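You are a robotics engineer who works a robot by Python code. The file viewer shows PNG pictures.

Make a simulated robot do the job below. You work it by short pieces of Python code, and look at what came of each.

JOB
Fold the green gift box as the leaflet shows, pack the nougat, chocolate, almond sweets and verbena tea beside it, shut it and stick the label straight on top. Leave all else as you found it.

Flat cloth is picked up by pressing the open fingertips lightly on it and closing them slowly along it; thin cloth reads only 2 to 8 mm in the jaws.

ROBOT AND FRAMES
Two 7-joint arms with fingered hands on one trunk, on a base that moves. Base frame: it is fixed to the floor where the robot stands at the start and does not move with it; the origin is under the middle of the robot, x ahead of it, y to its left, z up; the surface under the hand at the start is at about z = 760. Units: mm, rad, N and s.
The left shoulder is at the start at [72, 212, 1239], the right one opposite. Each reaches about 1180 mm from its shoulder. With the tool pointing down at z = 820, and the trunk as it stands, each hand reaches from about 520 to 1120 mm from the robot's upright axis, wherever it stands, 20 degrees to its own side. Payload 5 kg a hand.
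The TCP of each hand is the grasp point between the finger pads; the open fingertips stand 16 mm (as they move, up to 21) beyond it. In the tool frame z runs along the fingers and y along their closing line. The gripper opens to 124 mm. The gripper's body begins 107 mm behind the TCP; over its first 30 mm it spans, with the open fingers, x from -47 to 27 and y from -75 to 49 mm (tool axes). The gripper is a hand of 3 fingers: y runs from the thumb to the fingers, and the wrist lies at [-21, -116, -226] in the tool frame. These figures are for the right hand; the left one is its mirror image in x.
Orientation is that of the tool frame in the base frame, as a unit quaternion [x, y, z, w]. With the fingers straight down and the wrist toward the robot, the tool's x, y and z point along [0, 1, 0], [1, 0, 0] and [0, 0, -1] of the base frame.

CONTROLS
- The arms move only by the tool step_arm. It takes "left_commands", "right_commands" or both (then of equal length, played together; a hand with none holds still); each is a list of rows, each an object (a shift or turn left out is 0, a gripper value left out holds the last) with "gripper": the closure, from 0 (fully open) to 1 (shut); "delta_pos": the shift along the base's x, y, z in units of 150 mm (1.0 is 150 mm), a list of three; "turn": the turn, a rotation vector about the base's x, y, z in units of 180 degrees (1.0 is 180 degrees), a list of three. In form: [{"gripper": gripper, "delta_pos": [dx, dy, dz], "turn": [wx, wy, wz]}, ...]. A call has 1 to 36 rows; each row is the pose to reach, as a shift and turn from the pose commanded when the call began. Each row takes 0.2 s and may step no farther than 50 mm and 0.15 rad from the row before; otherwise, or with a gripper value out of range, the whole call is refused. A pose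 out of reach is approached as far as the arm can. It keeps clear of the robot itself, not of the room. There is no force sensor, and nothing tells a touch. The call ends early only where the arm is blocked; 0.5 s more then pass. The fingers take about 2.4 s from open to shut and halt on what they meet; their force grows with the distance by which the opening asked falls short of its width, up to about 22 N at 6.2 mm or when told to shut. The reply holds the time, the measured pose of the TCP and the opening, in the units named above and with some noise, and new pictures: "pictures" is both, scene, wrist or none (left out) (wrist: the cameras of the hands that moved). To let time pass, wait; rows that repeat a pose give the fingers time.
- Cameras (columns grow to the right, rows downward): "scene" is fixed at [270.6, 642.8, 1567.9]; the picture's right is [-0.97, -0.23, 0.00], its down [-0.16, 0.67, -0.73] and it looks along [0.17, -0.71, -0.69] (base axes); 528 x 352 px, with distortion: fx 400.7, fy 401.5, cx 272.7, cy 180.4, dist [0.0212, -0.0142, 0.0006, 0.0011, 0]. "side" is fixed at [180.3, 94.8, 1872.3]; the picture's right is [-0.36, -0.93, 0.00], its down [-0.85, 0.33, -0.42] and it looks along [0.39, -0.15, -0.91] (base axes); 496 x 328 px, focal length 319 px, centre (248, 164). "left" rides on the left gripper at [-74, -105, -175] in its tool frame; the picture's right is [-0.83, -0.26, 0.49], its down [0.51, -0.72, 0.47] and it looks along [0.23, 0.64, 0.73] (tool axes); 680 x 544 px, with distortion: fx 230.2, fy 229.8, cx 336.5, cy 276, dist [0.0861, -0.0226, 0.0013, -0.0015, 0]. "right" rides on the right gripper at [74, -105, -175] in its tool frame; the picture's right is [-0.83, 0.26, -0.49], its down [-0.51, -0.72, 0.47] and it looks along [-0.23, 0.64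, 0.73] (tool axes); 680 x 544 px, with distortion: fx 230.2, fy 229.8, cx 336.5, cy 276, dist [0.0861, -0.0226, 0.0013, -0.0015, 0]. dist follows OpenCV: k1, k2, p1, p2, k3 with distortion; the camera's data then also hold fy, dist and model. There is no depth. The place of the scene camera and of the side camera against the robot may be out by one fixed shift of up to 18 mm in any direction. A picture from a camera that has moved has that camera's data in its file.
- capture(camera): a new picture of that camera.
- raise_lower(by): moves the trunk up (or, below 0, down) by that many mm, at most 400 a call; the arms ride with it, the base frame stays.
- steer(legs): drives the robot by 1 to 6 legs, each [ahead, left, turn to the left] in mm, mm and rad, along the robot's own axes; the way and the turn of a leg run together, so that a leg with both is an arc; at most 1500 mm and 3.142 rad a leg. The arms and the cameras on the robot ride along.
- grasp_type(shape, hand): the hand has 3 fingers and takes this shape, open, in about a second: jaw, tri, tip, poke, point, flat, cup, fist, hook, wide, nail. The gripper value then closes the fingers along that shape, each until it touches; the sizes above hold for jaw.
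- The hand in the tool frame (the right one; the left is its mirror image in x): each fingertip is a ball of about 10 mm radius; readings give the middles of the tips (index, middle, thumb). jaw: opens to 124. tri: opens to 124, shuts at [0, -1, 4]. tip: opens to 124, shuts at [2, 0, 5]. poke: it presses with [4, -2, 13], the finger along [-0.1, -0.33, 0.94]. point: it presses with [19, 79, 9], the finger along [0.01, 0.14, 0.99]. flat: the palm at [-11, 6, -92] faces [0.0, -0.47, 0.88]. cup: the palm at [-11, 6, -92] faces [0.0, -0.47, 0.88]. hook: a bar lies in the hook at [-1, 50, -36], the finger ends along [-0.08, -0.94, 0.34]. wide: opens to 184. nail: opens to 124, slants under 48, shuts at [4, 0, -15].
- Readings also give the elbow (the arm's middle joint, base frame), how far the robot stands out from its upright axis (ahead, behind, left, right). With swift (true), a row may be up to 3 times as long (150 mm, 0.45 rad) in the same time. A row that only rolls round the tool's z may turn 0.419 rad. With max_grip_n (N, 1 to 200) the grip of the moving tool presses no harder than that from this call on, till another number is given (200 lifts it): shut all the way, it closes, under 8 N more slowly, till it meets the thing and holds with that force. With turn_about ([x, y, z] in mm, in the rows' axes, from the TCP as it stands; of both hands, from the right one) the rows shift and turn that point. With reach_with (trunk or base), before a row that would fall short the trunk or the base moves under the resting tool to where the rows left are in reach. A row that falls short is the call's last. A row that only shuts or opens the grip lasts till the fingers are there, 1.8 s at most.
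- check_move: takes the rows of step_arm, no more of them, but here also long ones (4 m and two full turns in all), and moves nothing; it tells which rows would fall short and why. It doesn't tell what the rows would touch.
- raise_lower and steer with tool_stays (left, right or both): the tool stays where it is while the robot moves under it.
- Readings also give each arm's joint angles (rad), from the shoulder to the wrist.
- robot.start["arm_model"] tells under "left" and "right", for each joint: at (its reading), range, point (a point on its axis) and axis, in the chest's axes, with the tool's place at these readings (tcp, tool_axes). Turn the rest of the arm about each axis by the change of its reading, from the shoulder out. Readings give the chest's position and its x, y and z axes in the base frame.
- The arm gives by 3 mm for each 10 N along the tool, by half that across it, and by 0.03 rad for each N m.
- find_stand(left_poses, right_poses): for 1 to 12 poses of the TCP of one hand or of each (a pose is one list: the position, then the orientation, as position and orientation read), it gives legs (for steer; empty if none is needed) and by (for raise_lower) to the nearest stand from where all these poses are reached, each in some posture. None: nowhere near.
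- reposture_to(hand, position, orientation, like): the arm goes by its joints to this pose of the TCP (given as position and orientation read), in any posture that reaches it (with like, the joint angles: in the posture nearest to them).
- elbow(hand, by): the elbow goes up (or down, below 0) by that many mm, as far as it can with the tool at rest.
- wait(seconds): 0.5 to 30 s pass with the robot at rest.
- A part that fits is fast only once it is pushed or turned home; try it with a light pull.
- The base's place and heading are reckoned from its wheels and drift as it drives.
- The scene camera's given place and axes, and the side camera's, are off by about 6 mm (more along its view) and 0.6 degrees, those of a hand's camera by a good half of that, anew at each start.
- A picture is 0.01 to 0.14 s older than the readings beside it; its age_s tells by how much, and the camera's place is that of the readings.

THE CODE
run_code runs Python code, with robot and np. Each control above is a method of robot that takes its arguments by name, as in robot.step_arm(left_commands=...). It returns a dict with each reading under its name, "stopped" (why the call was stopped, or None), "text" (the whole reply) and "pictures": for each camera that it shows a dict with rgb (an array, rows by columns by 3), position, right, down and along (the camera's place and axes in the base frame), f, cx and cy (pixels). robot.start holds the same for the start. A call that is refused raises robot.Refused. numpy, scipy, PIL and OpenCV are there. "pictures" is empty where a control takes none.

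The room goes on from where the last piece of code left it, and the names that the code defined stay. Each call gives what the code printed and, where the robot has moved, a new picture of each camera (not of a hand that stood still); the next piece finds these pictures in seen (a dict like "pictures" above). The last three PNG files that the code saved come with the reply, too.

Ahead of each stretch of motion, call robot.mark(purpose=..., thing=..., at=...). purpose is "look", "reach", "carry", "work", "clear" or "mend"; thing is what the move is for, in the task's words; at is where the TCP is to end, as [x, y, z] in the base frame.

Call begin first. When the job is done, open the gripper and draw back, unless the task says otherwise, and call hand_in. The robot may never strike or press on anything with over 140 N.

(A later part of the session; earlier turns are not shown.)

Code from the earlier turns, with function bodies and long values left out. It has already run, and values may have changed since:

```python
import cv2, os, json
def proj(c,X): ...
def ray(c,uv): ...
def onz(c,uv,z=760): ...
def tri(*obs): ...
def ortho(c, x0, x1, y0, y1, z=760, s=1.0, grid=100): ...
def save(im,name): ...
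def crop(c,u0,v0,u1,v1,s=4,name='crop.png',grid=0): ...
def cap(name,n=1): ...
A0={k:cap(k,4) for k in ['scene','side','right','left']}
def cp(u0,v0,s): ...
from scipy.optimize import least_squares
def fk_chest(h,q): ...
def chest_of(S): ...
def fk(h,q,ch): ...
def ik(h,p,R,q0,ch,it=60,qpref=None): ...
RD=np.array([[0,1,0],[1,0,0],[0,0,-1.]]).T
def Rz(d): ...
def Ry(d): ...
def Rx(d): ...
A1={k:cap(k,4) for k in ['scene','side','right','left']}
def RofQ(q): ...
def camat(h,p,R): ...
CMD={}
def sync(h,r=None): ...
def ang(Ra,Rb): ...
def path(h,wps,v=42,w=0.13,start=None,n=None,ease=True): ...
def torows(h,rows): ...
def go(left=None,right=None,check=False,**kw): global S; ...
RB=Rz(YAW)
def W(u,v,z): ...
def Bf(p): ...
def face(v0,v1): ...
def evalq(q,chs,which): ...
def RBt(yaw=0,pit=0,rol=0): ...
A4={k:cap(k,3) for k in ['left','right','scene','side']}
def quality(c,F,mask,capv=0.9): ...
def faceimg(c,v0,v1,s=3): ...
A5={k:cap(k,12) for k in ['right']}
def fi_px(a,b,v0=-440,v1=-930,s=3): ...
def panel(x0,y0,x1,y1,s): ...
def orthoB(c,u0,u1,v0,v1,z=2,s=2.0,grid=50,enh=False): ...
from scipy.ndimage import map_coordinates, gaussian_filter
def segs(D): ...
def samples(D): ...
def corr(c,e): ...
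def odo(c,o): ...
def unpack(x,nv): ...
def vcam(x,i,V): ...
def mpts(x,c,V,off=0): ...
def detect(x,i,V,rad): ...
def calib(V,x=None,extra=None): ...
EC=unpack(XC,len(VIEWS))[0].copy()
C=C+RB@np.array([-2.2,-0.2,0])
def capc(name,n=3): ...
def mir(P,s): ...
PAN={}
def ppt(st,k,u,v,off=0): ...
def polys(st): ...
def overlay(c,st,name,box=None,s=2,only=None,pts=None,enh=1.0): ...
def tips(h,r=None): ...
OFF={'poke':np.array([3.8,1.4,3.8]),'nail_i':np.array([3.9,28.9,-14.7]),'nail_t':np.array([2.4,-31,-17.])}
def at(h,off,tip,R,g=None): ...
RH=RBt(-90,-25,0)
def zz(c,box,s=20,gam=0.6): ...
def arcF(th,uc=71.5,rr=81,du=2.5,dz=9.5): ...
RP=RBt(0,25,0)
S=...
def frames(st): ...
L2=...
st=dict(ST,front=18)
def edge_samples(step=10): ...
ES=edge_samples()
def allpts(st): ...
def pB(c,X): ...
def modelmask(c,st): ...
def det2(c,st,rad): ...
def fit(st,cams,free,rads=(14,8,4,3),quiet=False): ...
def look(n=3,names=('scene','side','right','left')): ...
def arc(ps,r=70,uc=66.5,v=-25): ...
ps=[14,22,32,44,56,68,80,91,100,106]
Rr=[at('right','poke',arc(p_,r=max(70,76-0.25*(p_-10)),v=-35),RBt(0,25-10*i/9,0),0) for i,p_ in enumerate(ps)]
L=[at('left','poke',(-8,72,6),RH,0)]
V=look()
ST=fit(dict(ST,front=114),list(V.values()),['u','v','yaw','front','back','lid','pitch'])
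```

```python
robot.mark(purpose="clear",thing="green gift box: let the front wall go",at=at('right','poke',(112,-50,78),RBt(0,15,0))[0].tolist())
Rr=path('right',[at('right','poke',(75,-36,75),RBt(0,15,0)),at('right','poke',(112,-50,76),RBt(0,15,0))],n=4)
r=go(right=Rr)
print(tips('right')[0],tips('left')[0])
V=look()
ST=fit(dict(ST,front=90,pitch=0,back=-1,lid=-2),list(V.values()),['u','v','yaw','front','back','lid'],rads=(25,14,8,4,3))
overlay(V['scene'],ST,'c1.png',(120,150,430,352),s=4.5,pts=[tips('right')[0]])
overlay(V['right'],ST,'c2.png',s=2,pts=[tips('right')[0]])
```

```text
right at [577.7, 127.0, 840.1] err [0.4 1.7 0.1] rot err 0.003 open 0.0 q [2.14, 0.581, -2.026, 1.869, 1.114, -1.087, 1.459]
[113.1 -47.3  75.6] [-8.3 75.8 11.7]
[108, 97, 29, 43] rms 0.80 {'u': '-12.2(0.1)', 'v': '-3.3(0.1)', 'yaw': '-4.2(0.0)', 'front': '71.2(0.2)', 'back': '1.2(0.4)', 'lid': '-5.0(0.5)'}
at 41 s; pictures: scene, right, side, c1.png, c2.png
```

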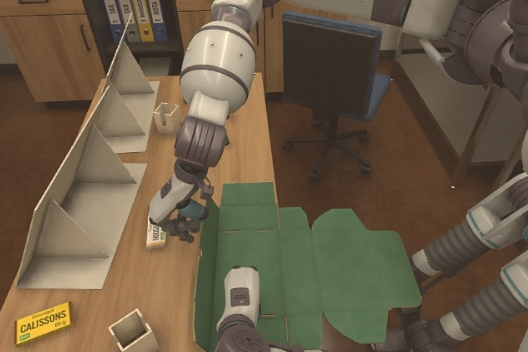

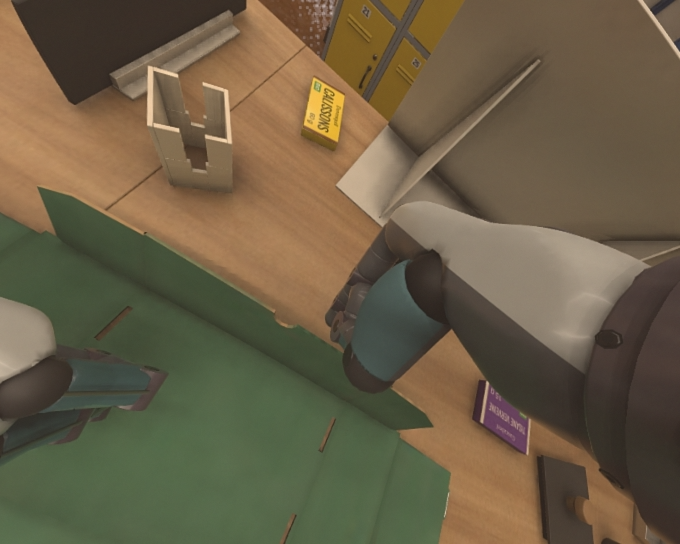

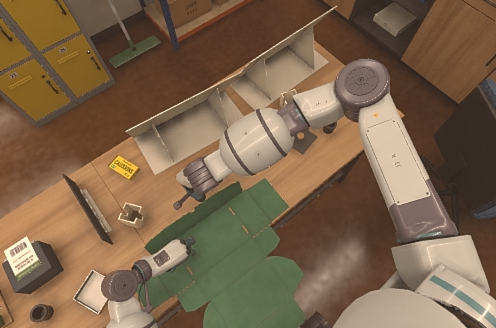

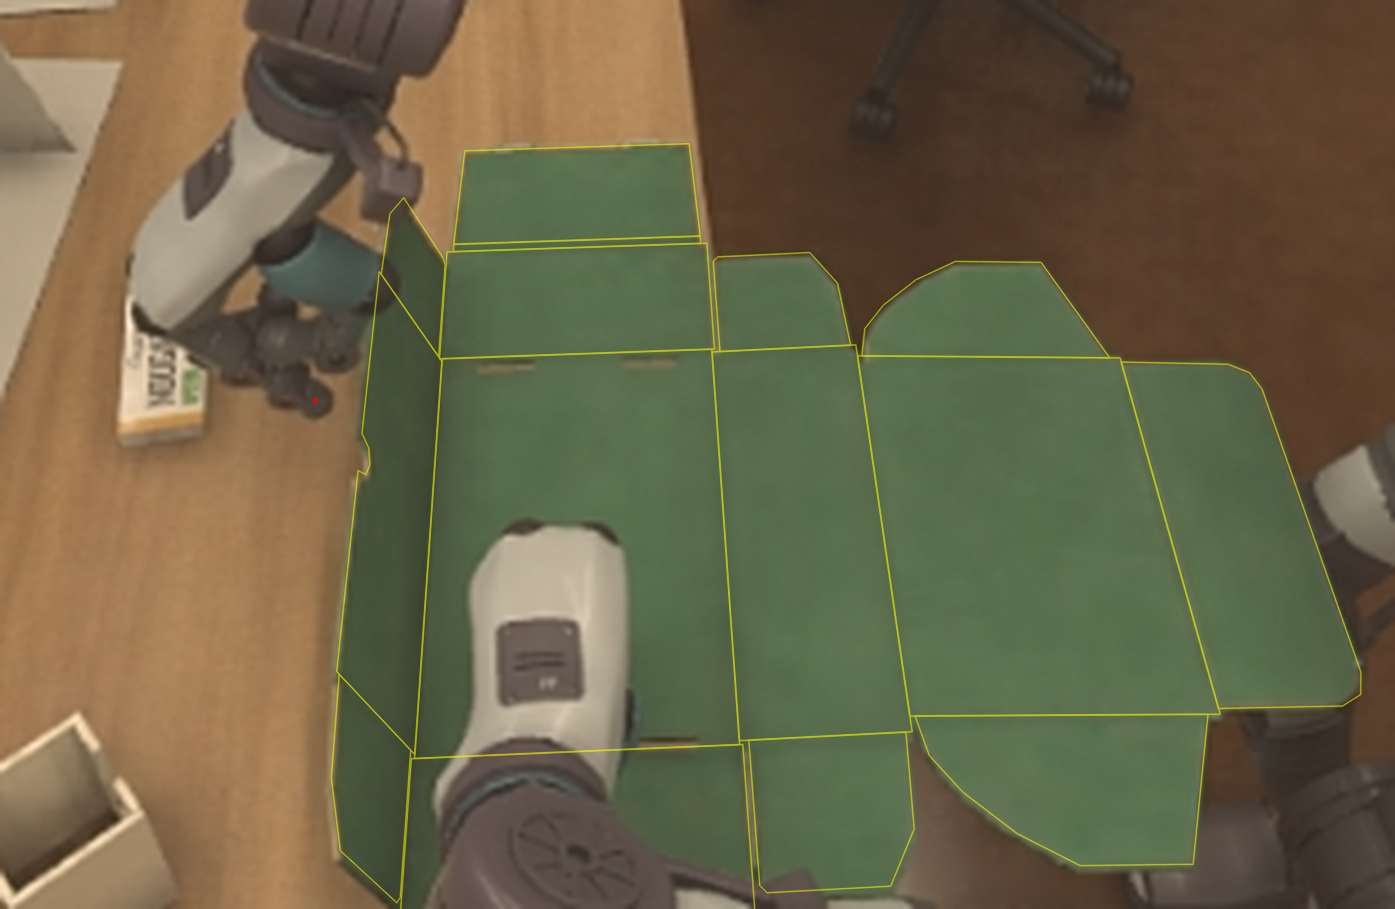

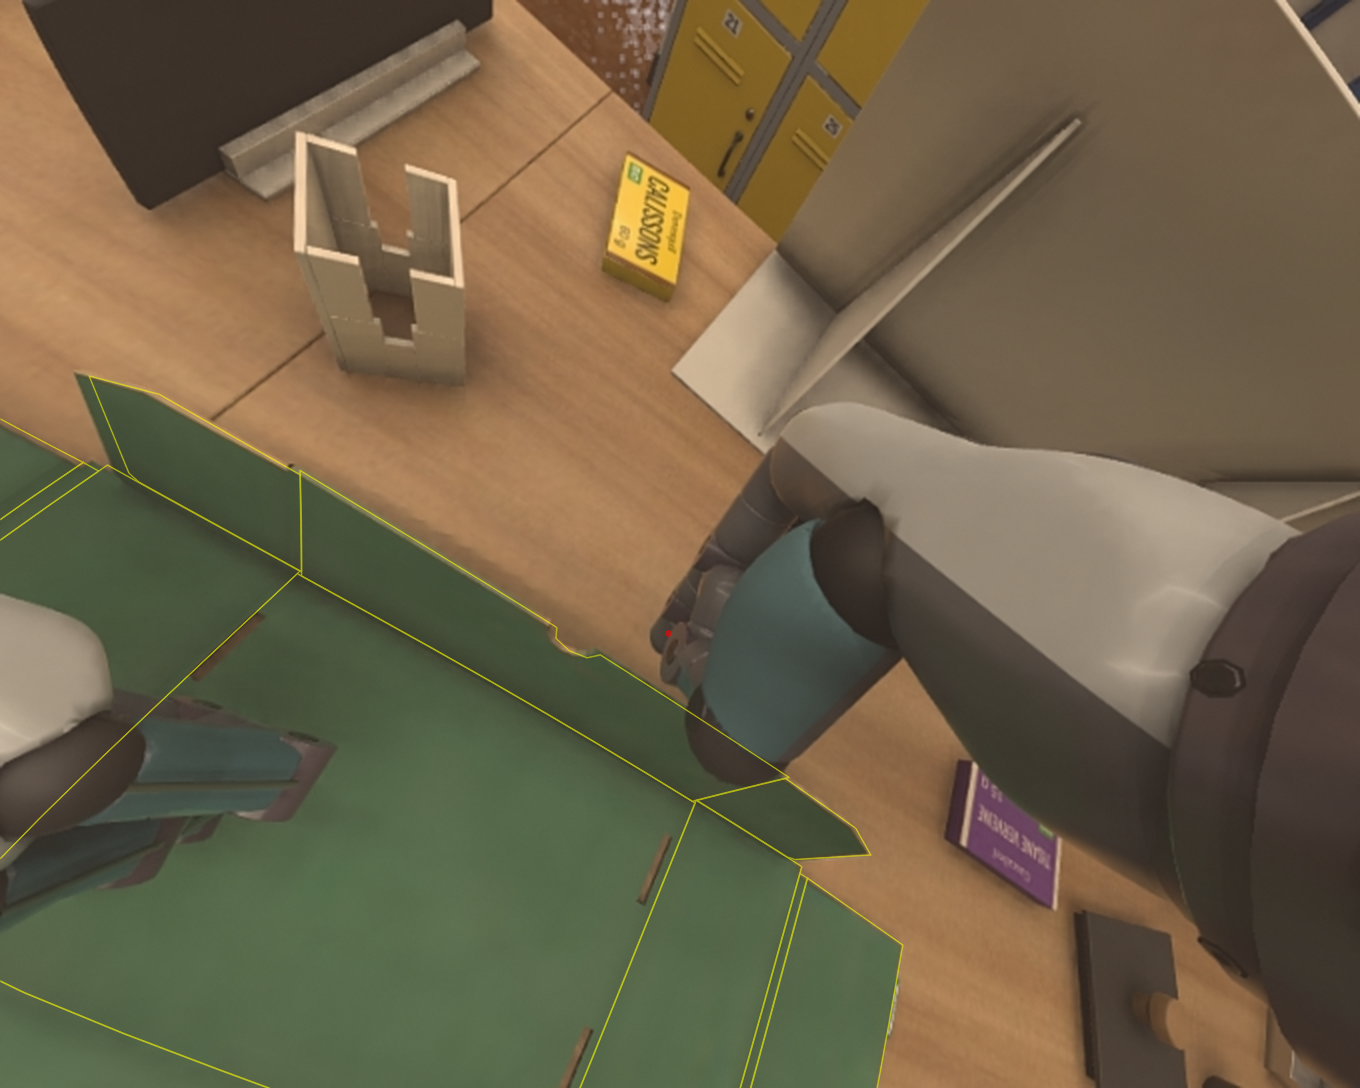

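```python
RH2=RBt(-90,-30,0)
robot.mark(purpose="work",thing="green gift box: slide the blank back from the edge, hold the base nearer the back",at=at('left','poke',(-30,38,7),RH2)[0].tolist())
L=[at('left','poke',(u,72,7),RH,0) for u in (-4,2,8,14,16)]+[at('left','poke',(16,72,16),RH,0),at('left','poke',(8,66,26),RBt(-90,-26,0),0),at('left','poke',(-14,50,28),RBt(-90,-28,0),0),at('left','poke',(-30,38,22),RH2,0)]+[at('left','poke',(-31,37,z),RH2,0) for z in (13,8,6)]
Rr=path('right',[at('right','poke',(138,-32,72),RBt(0,15,0))],n=4)
r=go(left=L,right=Rr)
print(tips('right')[0],tips('left')[0])
V=look()
ST=fit(dict(ST,u=8),list(V.values()),['u','v','yaw','front','back','lid'],rads=(25,14,8,4,3))
overlay(V['scene'],ST,'c1.png',(120,150,430,352),s=4.5,pts=[tips('right')[0]])
```

```text
left at [414.7, 167.4, 774.0] err [-0.1  0.8  5.4] rot err 0.005 open 0.0 q [0.63, 0.469, -0.311, 1.874, 1.567, -1.312, -1.133]
right at [597.0, 150.8, 835.4] err [ 1.4 -0.2 -0.6] rot err 0.002 open 0.0 q [2.126, 0.531, -2.014, 1.784, 1.143, -1.072, 1.422]
[139.3 -31.5  70.9] [-30.9  37.7  11.3]
[117, 98, 31, 27] rms 0.67 {'u': '-10.5(0.2)', 'v': '0.3(0.3)', 'yaw': '-4.3(0.0)', 'front': '70.4(0.2)', 'back': '1.6(0.4)', 'lid': '-5.2(0.5)'}
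at 45 s; pictures: scene, right, left, side, c1.png
```

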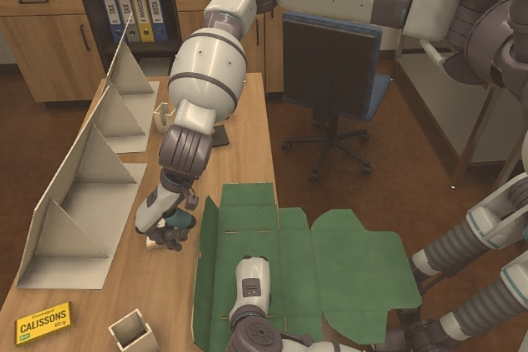

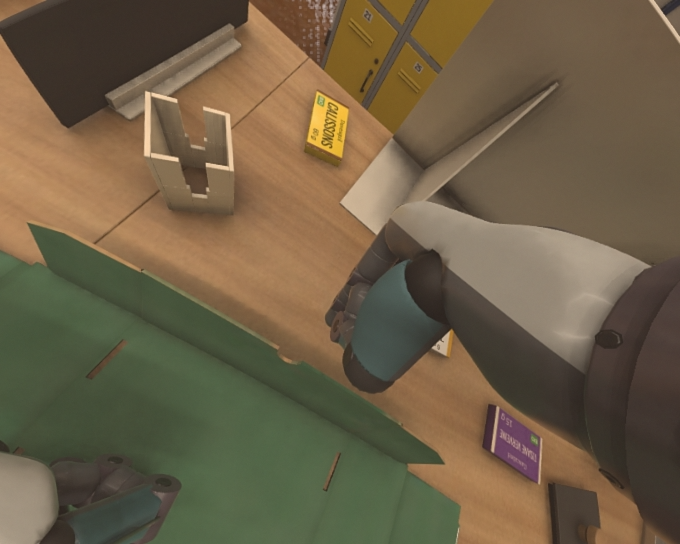

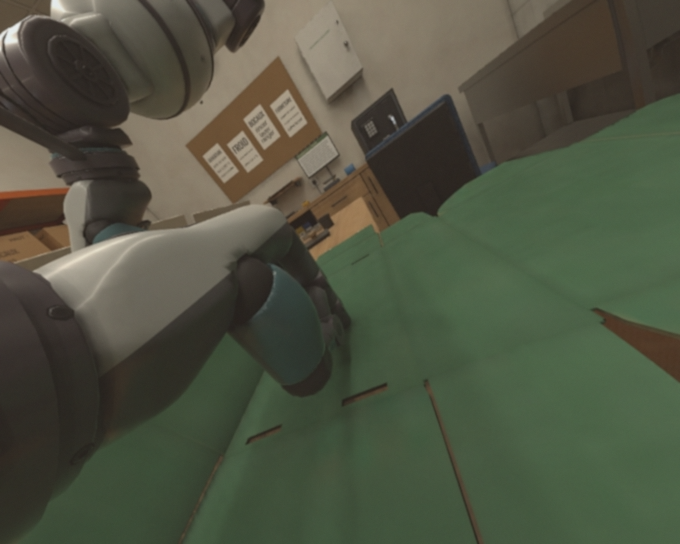

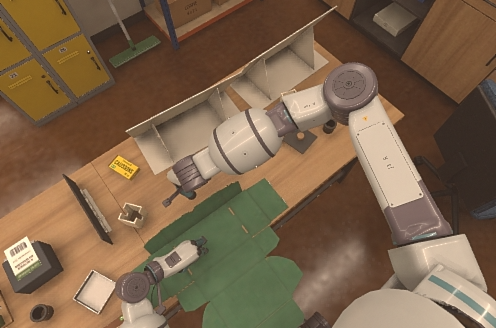

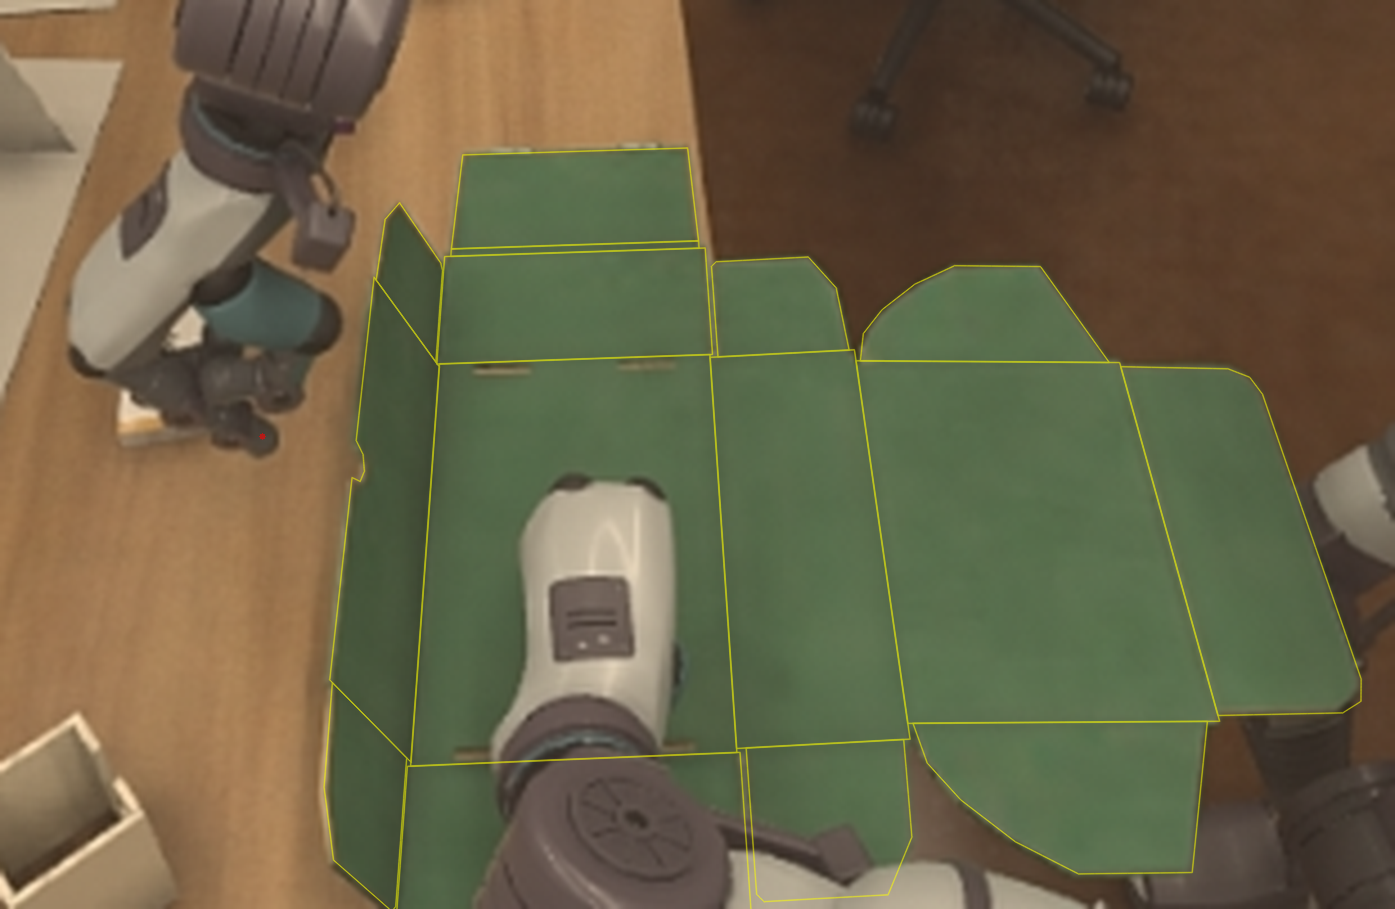

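```python
def cpt(k,th,u,v,off=-11.2,st=None): return ppt(dict(st or ST,**{k:th}),k,u,v,off)
R15=RBt(0,15,0)
ths=[68,80,94,108,120,130,136,139]
Rr=[at('right','poke',cpt('front',t,76.5+np.interp(t,[68,139],[74,62]),-28),R15,0) for t in ths]
Rr=path('right',[Rr[0]],n=2)+Rr[1:]
r=go(right=Rr,check=True)
robot.mark(purpose="work",thing="green gift box: crease the front wall deeper",at=Rr[-1][0].tolist())
if 'every row' in r['text']:
    r=go(right=Rr); t0=tips('right')[0]; print(t0,tips('left')[0])
    V=look(2)
    st=fit(dict(ST,front=138),list(V.values()),['u','v','yaw','back','lid'])
    overlay(V['scene'],st,'c1.png',(120,150,430,352),s=4.5,pts=[t0])
    overlay(V['left'],st,'c2.png',s=1.5)
    Rr=[at('right','poke',cpt('front',t,76.5+s_,-28,st=st),R15,0) for t,s_ in ((126,65),(106,69),(86,73),(62,78))]
    r=go(right=Rr)
    V=look()
    ST=fit(dict(st,front=88),list(V.values()),['u','v','yaw','front','back','lid'],rads=(20,14,8,4,3))
    overlay(V['right'],ST,'c3.png',s=2)
```

```text
every row is in reach
right fingertips at the last pose, as now bent (base frame): [[487.0, 119.0, 810.0], [502.0, 105.0, 870.0], [494.0, 125.0, 863.0]]
right at [488.0, 113.9, 815.4] err [-0.1 -0.2  1.1] rot err 0.002 open 0.0 q [2.114, 0.586, -2.056, 2.066, 0.977, -1.159, 1.674]
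[ 24.4 -30.4  50.8] [-30.8  37.3  11.4]
[115, 84, 69, 27] rms 0.59 {'u': '-9.9(0.1)', 'v': '0.3(0.3)', 'yaw': '-4.3(0.0)', 'back': '2.5(0.4)', 'lid': '-6.1(0.5)'}
right at [571.4, 138.7, 828.8] err [-0.2  1.5  0. ] rot err 0.007 open 0.0 q [2.119, 0.555, -2.023, 1.855, 1.101, -1.089, 1.477]
[117, 77, 19, 31] rms 0.70 {'u': '-10.0(0.1)', 'v': '0.3(0.4)', 'yaw': '-4.3(0.0)', 'front': '89.2(0.2)', 'back': '2.4(0.3)', 'lid': '-6.0(0.5)'}
at 48 s; pictures: scene, right, side, c1.png, c2.png, c3.png
```

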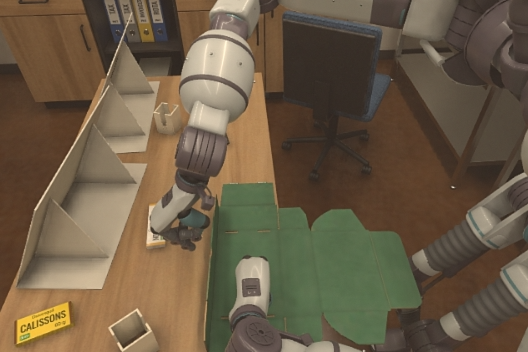

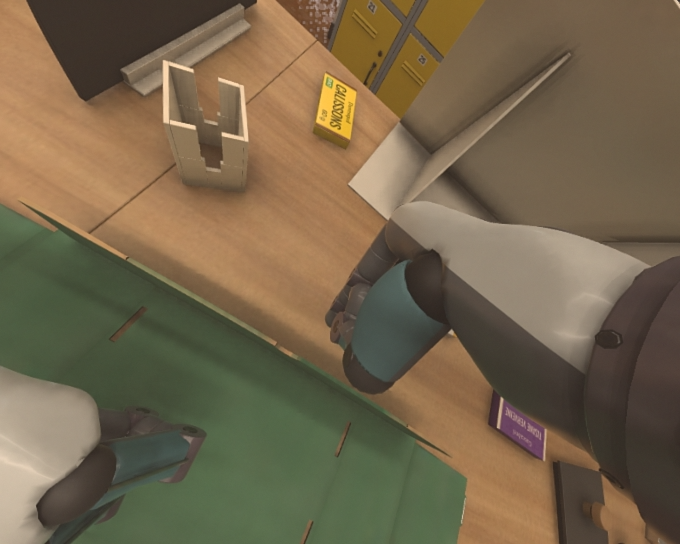

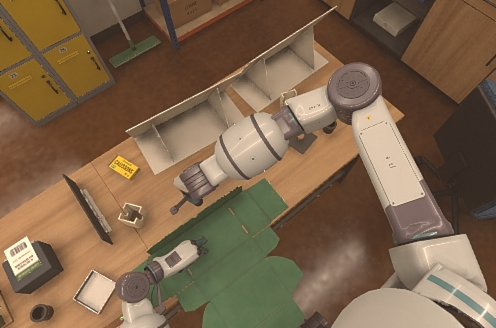

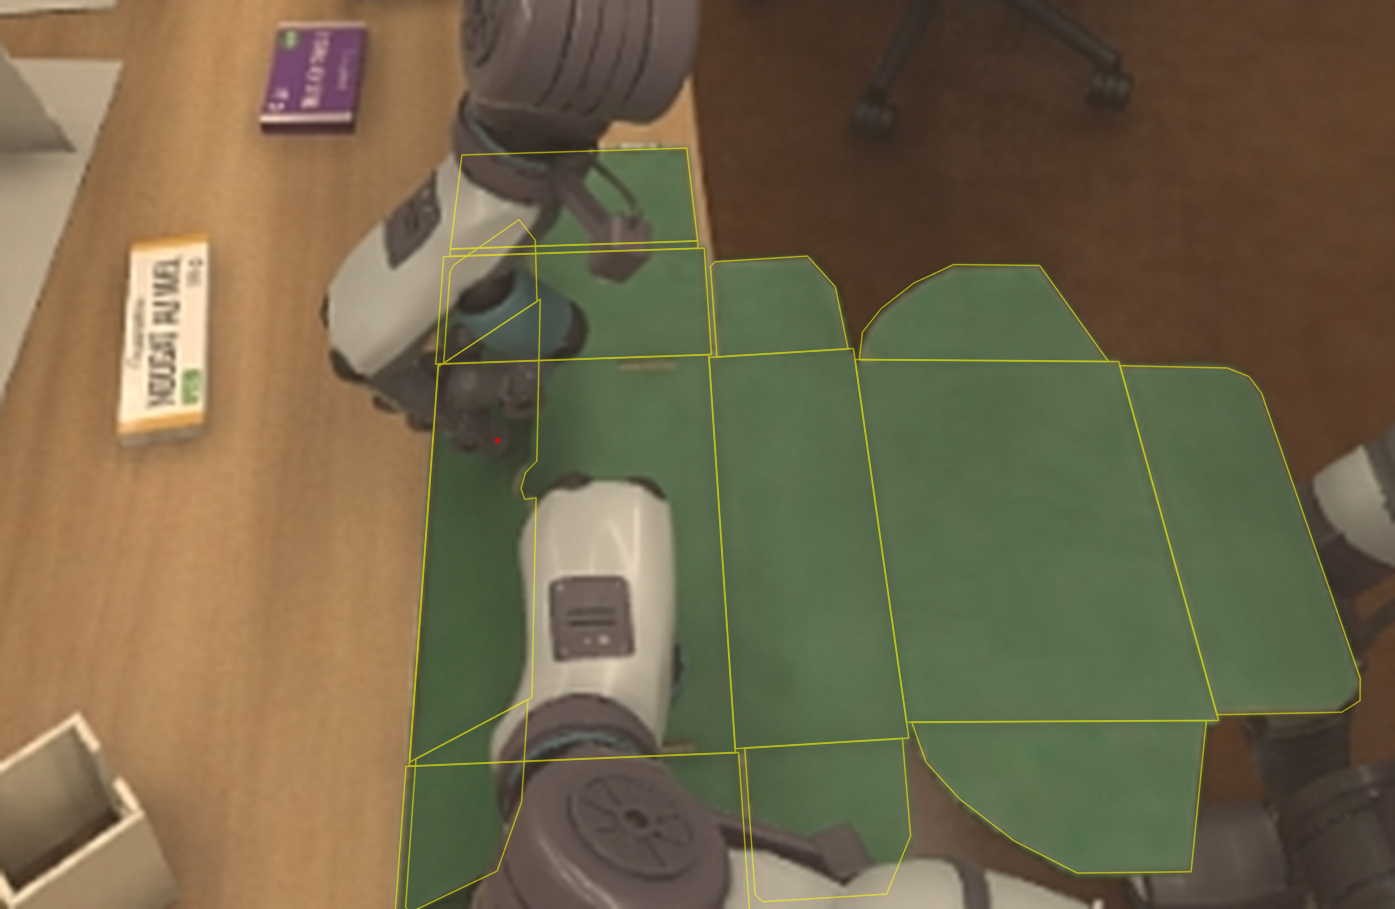

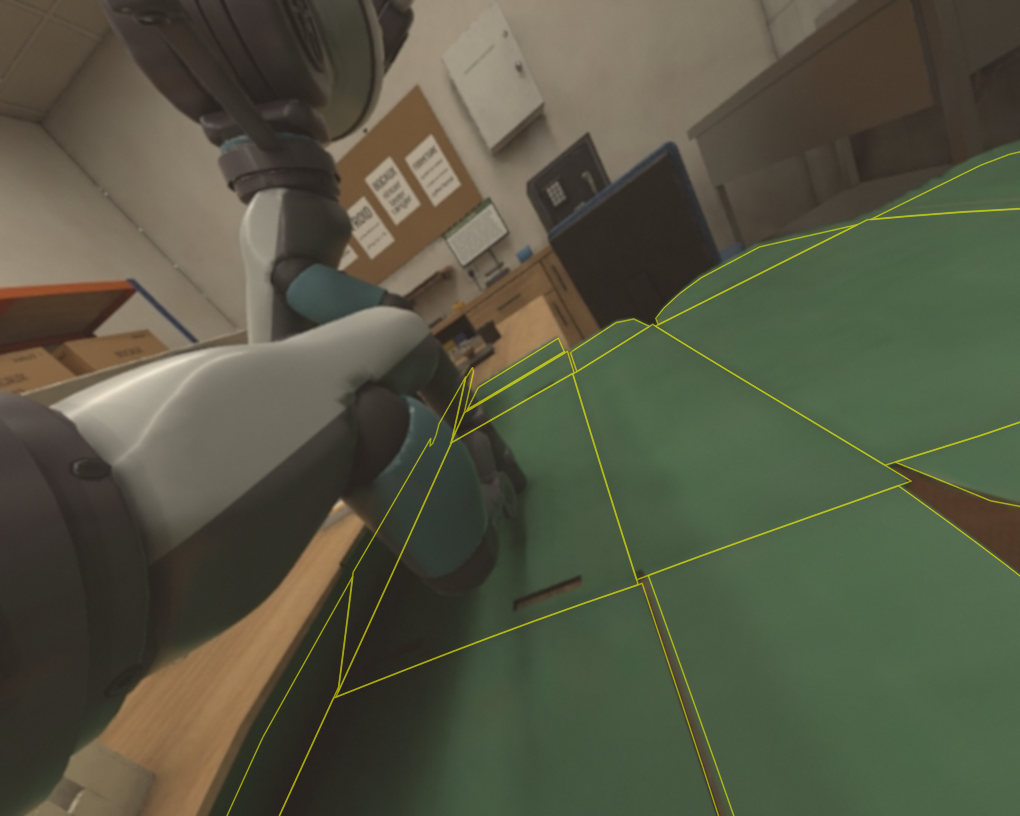

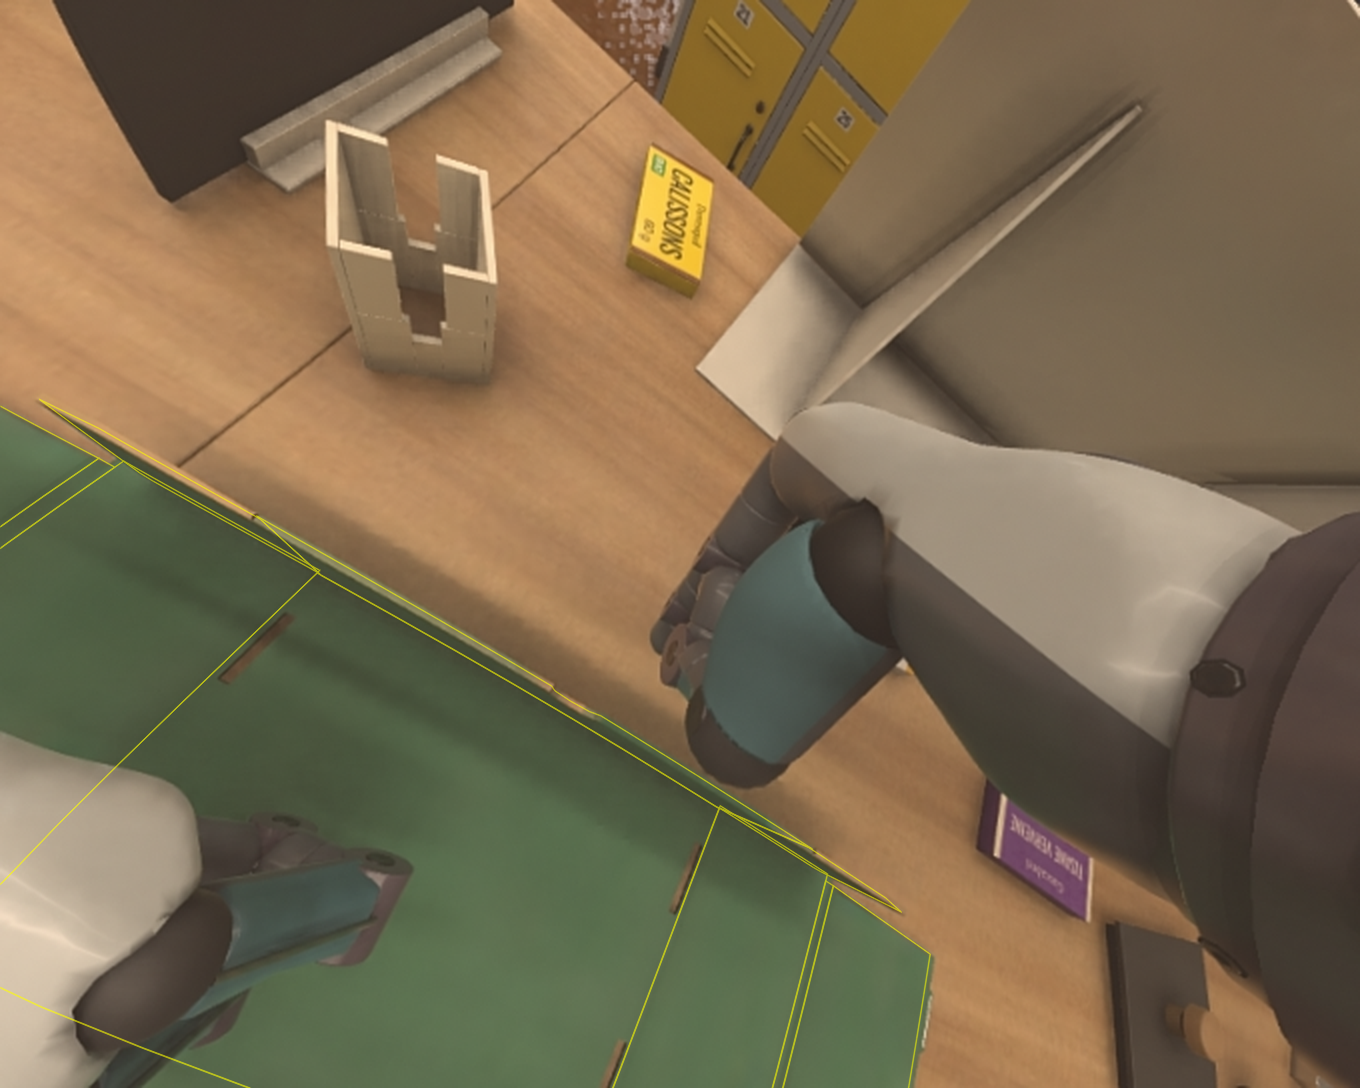

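```python
OFF['point']=np.array([19,79,9.])
def Rblank(st=None): return RB@Rz((st or ST)['yaw'])
def Rback(thh): return Rblank()@Ry(thh-90)@Rx(90)@Ry(-4)@RD
ST.update(back=0,lid=-3)
stage=[at('right','point',(90,-160,150),RBt(0,8,28)),at('right','point',(-70,-270,130),RBt(-4,0,65))]
under=[at('right','point',(-160,-255,0),Rback(65)),at('right','point',(-166,-170,-26),Rback(50)),at('right','point',cpt('back',0,-150,-20,off=-19),Rback(50))]
ths=np.array([0,8,18,30,42,54,66,78,90,102,114,124,133,139])
sweep=[at('right','point',cpt('back',t,-76.5-np.interp(t,[0,60,139],[73,72,61]),-20),Rback(np.interp(t,[0,139],[50,108])),0) for t in ths]
R1=path('right',stage); R2=path('right',under,start=R1[-1])
print(len(R1),len(R2))
r=go(right=R1+R2+sweep,check=True)
q=np.array(S['right_joint angles']); chs=chest_of(S)
for p,R,g in (R1+R2+sweep)[::3]:
    q,ep,er,pts=ik('right',p,R,q,chs,it=12); print(np.round(q,2).tolist(),round(ep,1),'elbow',Bf(pts[3]),'wrist',Bf(pts[5]))
```

```text
11 12
every row is in reach
right fingertips at the last pose, as now bent (base frame): [[338.0, 85.0, 820.0], [339.0, 22.0, 806.0], [344.0, 31.0, 827.0]]
[2.1, 0.67, -1.97, 1.94, 1.07, -1.08, 1.48] 0.0 elbow [-112.9 -483.8  489.3] wrist [ 41.6 -98.8 333.8]
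[2.1, 1.09, -1.9, 2.2, 1.03, -0.86, 1.46] 0.0 elbow [-258.9 -622.9  481.6] wrist [ -41.2 -252.9  372.4]
[1.96, 1.47, -1.89, 2.32, 1.03, -0.44, 1.35] 0.0 elbow [-431.3 -686.6  461.1] wrist [-138.9 -383.1  324.6]
[1.46, 1.7, -1.77, 2.29, 0.83, 0.21, 1.45] 0.0 elbow [-534.4 -692.6  487. ] wrist [-257.5 -474.   219. ]
[1.42, 1.52, -2.08, 2.1, 1.0, 0.76, 1.1] 0.0 elbow [-475.6 -689.9  432.7] wrist [-316.7 -482.7   74.8]
[1.16, 1.15, -2.12, 1.71, 0.99, 1.41, 0.96] 0.0 elbow [-383.7 -639.   296.4] wrist [-349.  -464.6 -109.3]
[1.03, 0.9, -1.99, 1.53, 0.92, 1.52, 0.72] 0.0 elbow [-351.2 -569.3  198.7] wrist [-316.3 -364.2 -192.4]
[0.98, 0.77, -1.9, 1.59, 0.95, 1.36, 0.59] 0.0 elbow [-340.8 -523.2  153.8] wrist [-312.4 -241.8 -187.2]
[0.96, 0.79, -1.85, 1.69, 0.98, 1.26, 0.57] 0.0 elbow [-349.8 -529.4  155.2] wrist [-322.2 -217.4 -158. ]
[0.95, 0.91, -1.81, 1.94, 1.15, 1.07, 0.59] 0.0 elbow [-369.2 -569.2  189.2] wrist [-344.  -215.7  -76.7]
[0.97, 1.0, -1.74, 2.13, 1.4, 0.87, 0.6] 0.0 elbow [-377.3 -596.7  222.4] wrist [-332.6 -216.6   -0.6]
[1.01, 1.05, -1.67, 2.22, 1.71, 0.69, 0.6] 0.0 elbow [-374.7 -610.6  245.9] wrist [-301.8 -218.9   52.3]
[1.05, 1.06, -1.63, 2.25, 1.96, 0.58, 0.57] 0.0 elbow [-368.1 -614.8  257.3] wrist [-277.9 -220.7   76.3]
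at 48 s; pictures: scene, side
```

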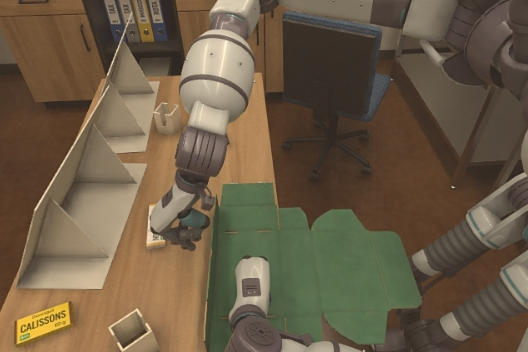

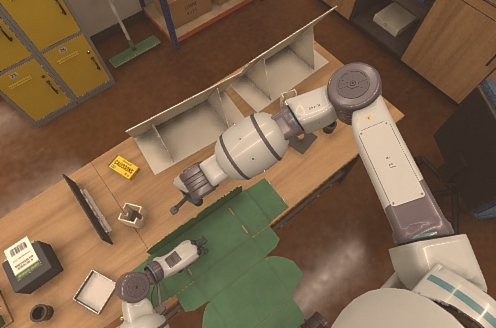

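```python
sdA=corr(A0['side'],EC[3]); scA=corr(A4['scene'],EC[2]); sdB=corr(A1['side'],EC[3]); sc0_=corr(A0['scene'],EC[2])
for a,b in [((285,102),(435,137)),((284,16),(480,90))]:
    X,e=tri((sc0_,a),(sdA,b)); print(Bf(X),e)
r5=corr(A5['right'],EC[0])
save(np.hstack([crop(scA,260,0,420,190,4,None)[:720],crop(sdB,376,60,496,240,4,None)]),'c1.png')
```

```text
[ -281.7 -1231.6  -352.3] [0.5, 0.5]
[ -259.  -1104.1   137.9] [10.6, 10.6]
at 48 s; pictures: c1.png
```

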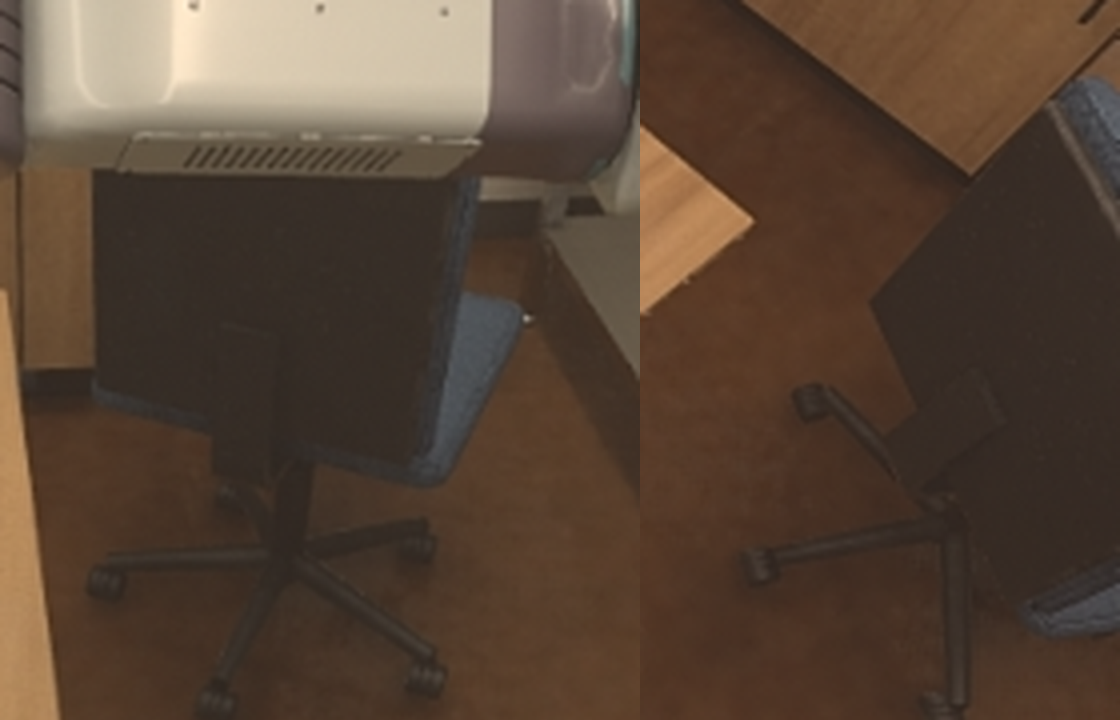

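```python
RH3=Rblank()@Rz(-90)@Ry(-30)@RD
hp=ppt(ST,'base',34,42); print(hp)
L=[at('left','poke',(-31,37,13.5),RH2,0)]+path('left',[at('left','poke',(hp[0],hp[1],14),RH3,0)],start=list(at('left','poke',(-31,37,13.5),RH2,0)),n=5)+[at('left','poke',(hp[0],hp[1],z),RH3,0) for z in (9,6)]
robot.mark(purpose="reach",thing="green gift box: under the back wall (right), hold the base (left)",at=R2[-1][0].tolist())
r=go(left=L,right=R1)
r=robot.grasp_type(shape='point',hand='right'); S=r; CMD['right'][2]=0
print(r['right_fingertips'],tips('left')[0],Bf(r['right_elbow']))
R2=path('right',under[:2])
r=go(right=R2)
print(r['right_fingertips'],tips('right'),tips('left')[0],Bf(r['right_elbow']))
V=look()
ST=fit(ST,list(V.values()),['u','v','yaw','front','back','lid'])
overlay(V['scene'],ST,'c1.png',(120,100,480,352),s=4,pts=[tips('right')[0]])
```

```text
[27.  39.7  1.1]
left at [469.2, 189.7, 772.7] err [0.4 1.1 4.1] rot err 0.006 open 0.0 q [0.778, 0.426, -0.34, 1.688, 1.614, -1.407, -1.216]
right at [409.8, -176.9, 877.4] err [ 1.8 -0.1  0.8] rot err 0.001 open 0.0 q [0.84, 1.705, -1.283, 2.269, 1.026, 0.408, 1.258]
[[18.4, 81.1, -0.7], [-14.8, -10.4, -63.0], [24.3, 51.7, -28.1]] [28.1 39.   9.5] [-508.5 -688.8  509.6]
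right at [309.3, -94.2, 669.3] err [-0.2  0.3  0.9] rot err 0.001 open 118.9 q [0.663, 0.953, -1.443, 1.52, 0.66, 1.367, 0.899]
[[18.6, 77.1, -0.5], [-14.8, -7.6, -69.2], [22.1, 36.9, -33.3]] [[-168.5 -178.9  -27. ]
 [-220.  -237.8 -110. ]
 [-205.3 -206.1  -51.6]] [28.  39.   9.5] [-443.4 -582.7  178.5]
[84, 76, 0, 33] rms 0.46 {'u': '-10.0(0.3)', 'v': '-0.5(0.4)', 'yaw': '-4.3(0.1)', 'front': '88.9(0.4)', 'back': '-0.3(1.2)', 'lid': '-3.0(1.6)'}
at 57 s; pictures: scene, right, left, side, c1.png
```

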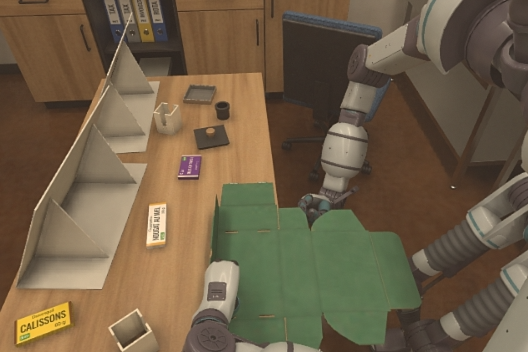

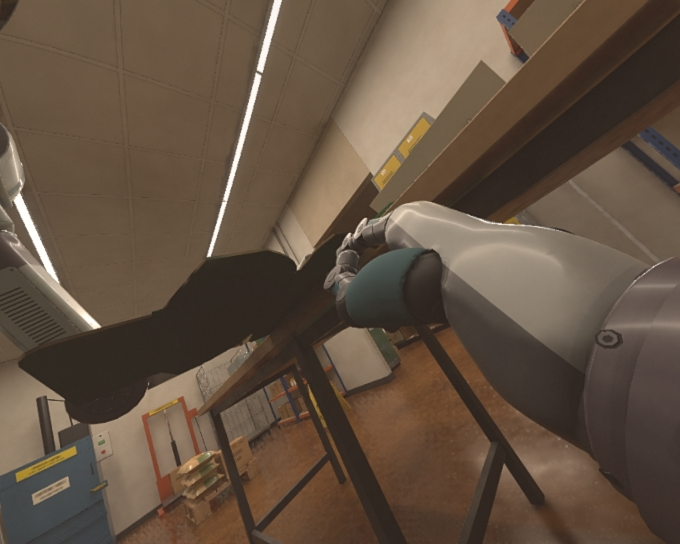

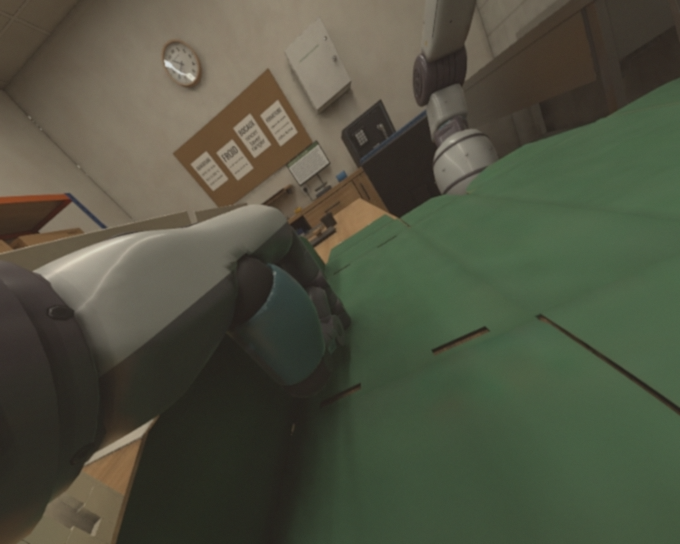

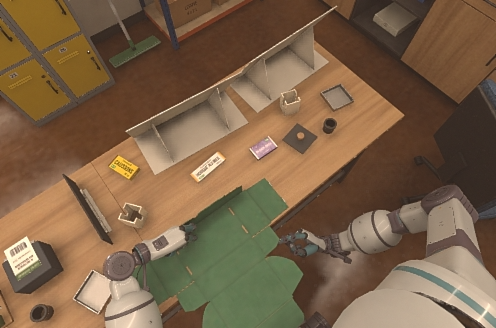

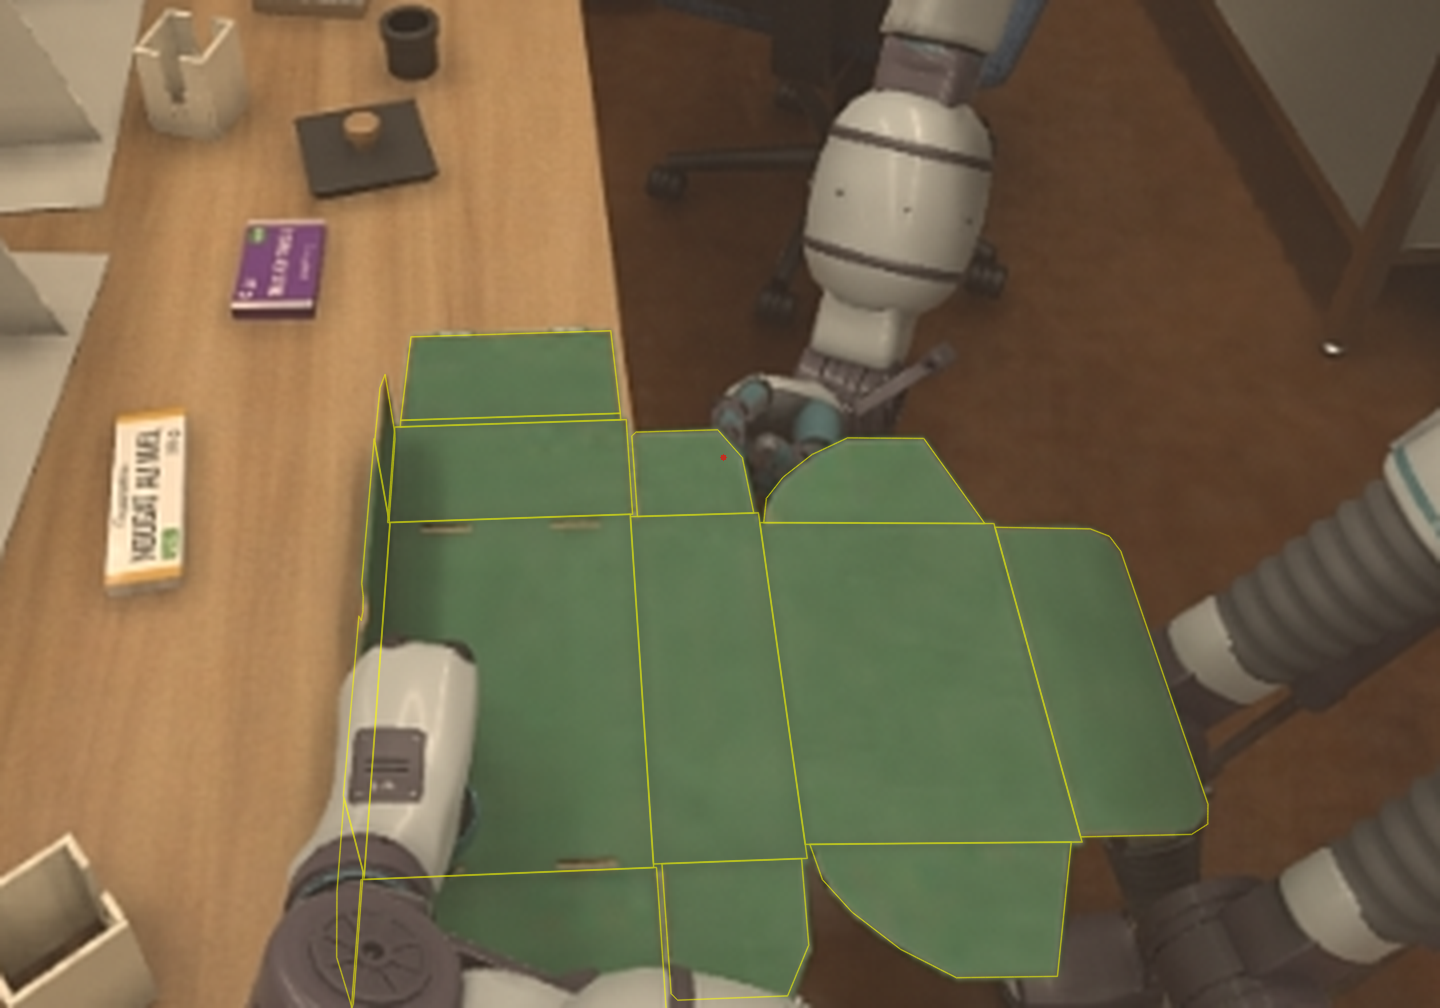

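```python
OFF['point']=np.array([18.6,77.1,-0.5])
def backrow(t,st=None): return at('right','point',cpt('back',t,-76.5-np.interp(t,[0,60,139],[73,72,61]),-20,st=st),Rback(np.interp(t,[0,139],[50,108])),0)
robot.mark(purpose="work",thing="green gift box: fold the back wall up",at=backrow(92)[0].tolist())
Rr=path('right',[at('right','point',cpt('back',0,-152,-100,off=-23),Rback(50)),at('right','point',cpt('back',0,-150,-24,off=-17),Rback(50))])+[backrow(t) for t in (2,9,18,28,39,50,61,72,83,92)]
r=go(right=Rr)
print(r['right_fingertips'],tips('right')[0],tips('left')[0],Bf(r['right_elbow']))
V=look()
ST=fit(dict(ST,back=91,lid=0),list(V.values()),['u','v','yaw','front','back','lid'],rads=(20,14,8,4,3))
overlay(V['scene'],ST,'c1.png',(120,60,420,352),s=4,pts=[tips('right')[0]])
overlay(V['left'],ST,'c2.png',s=1.5)
```

```text
right at [291.7, 76.9, 809.9] err [-1.  -0.6  1.6] rot err 0.011 open 118.9 q [0.607, 0.986, -1.264, 2.169, 1.403, 0.569, 0.635]
[[17.8, 77.9, -0.4], [-14.8, -7.6, -69.2], [22.1, 36.9, -33.3]] [-96.7 -13.8  69.4] [29.3 37.2 15.6] [-457.6 -596.2  189.8]
[57, 36, 17, 17] rms 0.92 {'u': '-10.9(0.4)', 'v': '-7.4(0.6)', 'yaw': '-1.3(0.1)', 'front': '81.0(0.5)', 'back': '92.4(0.4)', 'lid': '-2.2(0.4)'}
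at 61 s; pictures: scene, right, side, c1.png, c2.png
```

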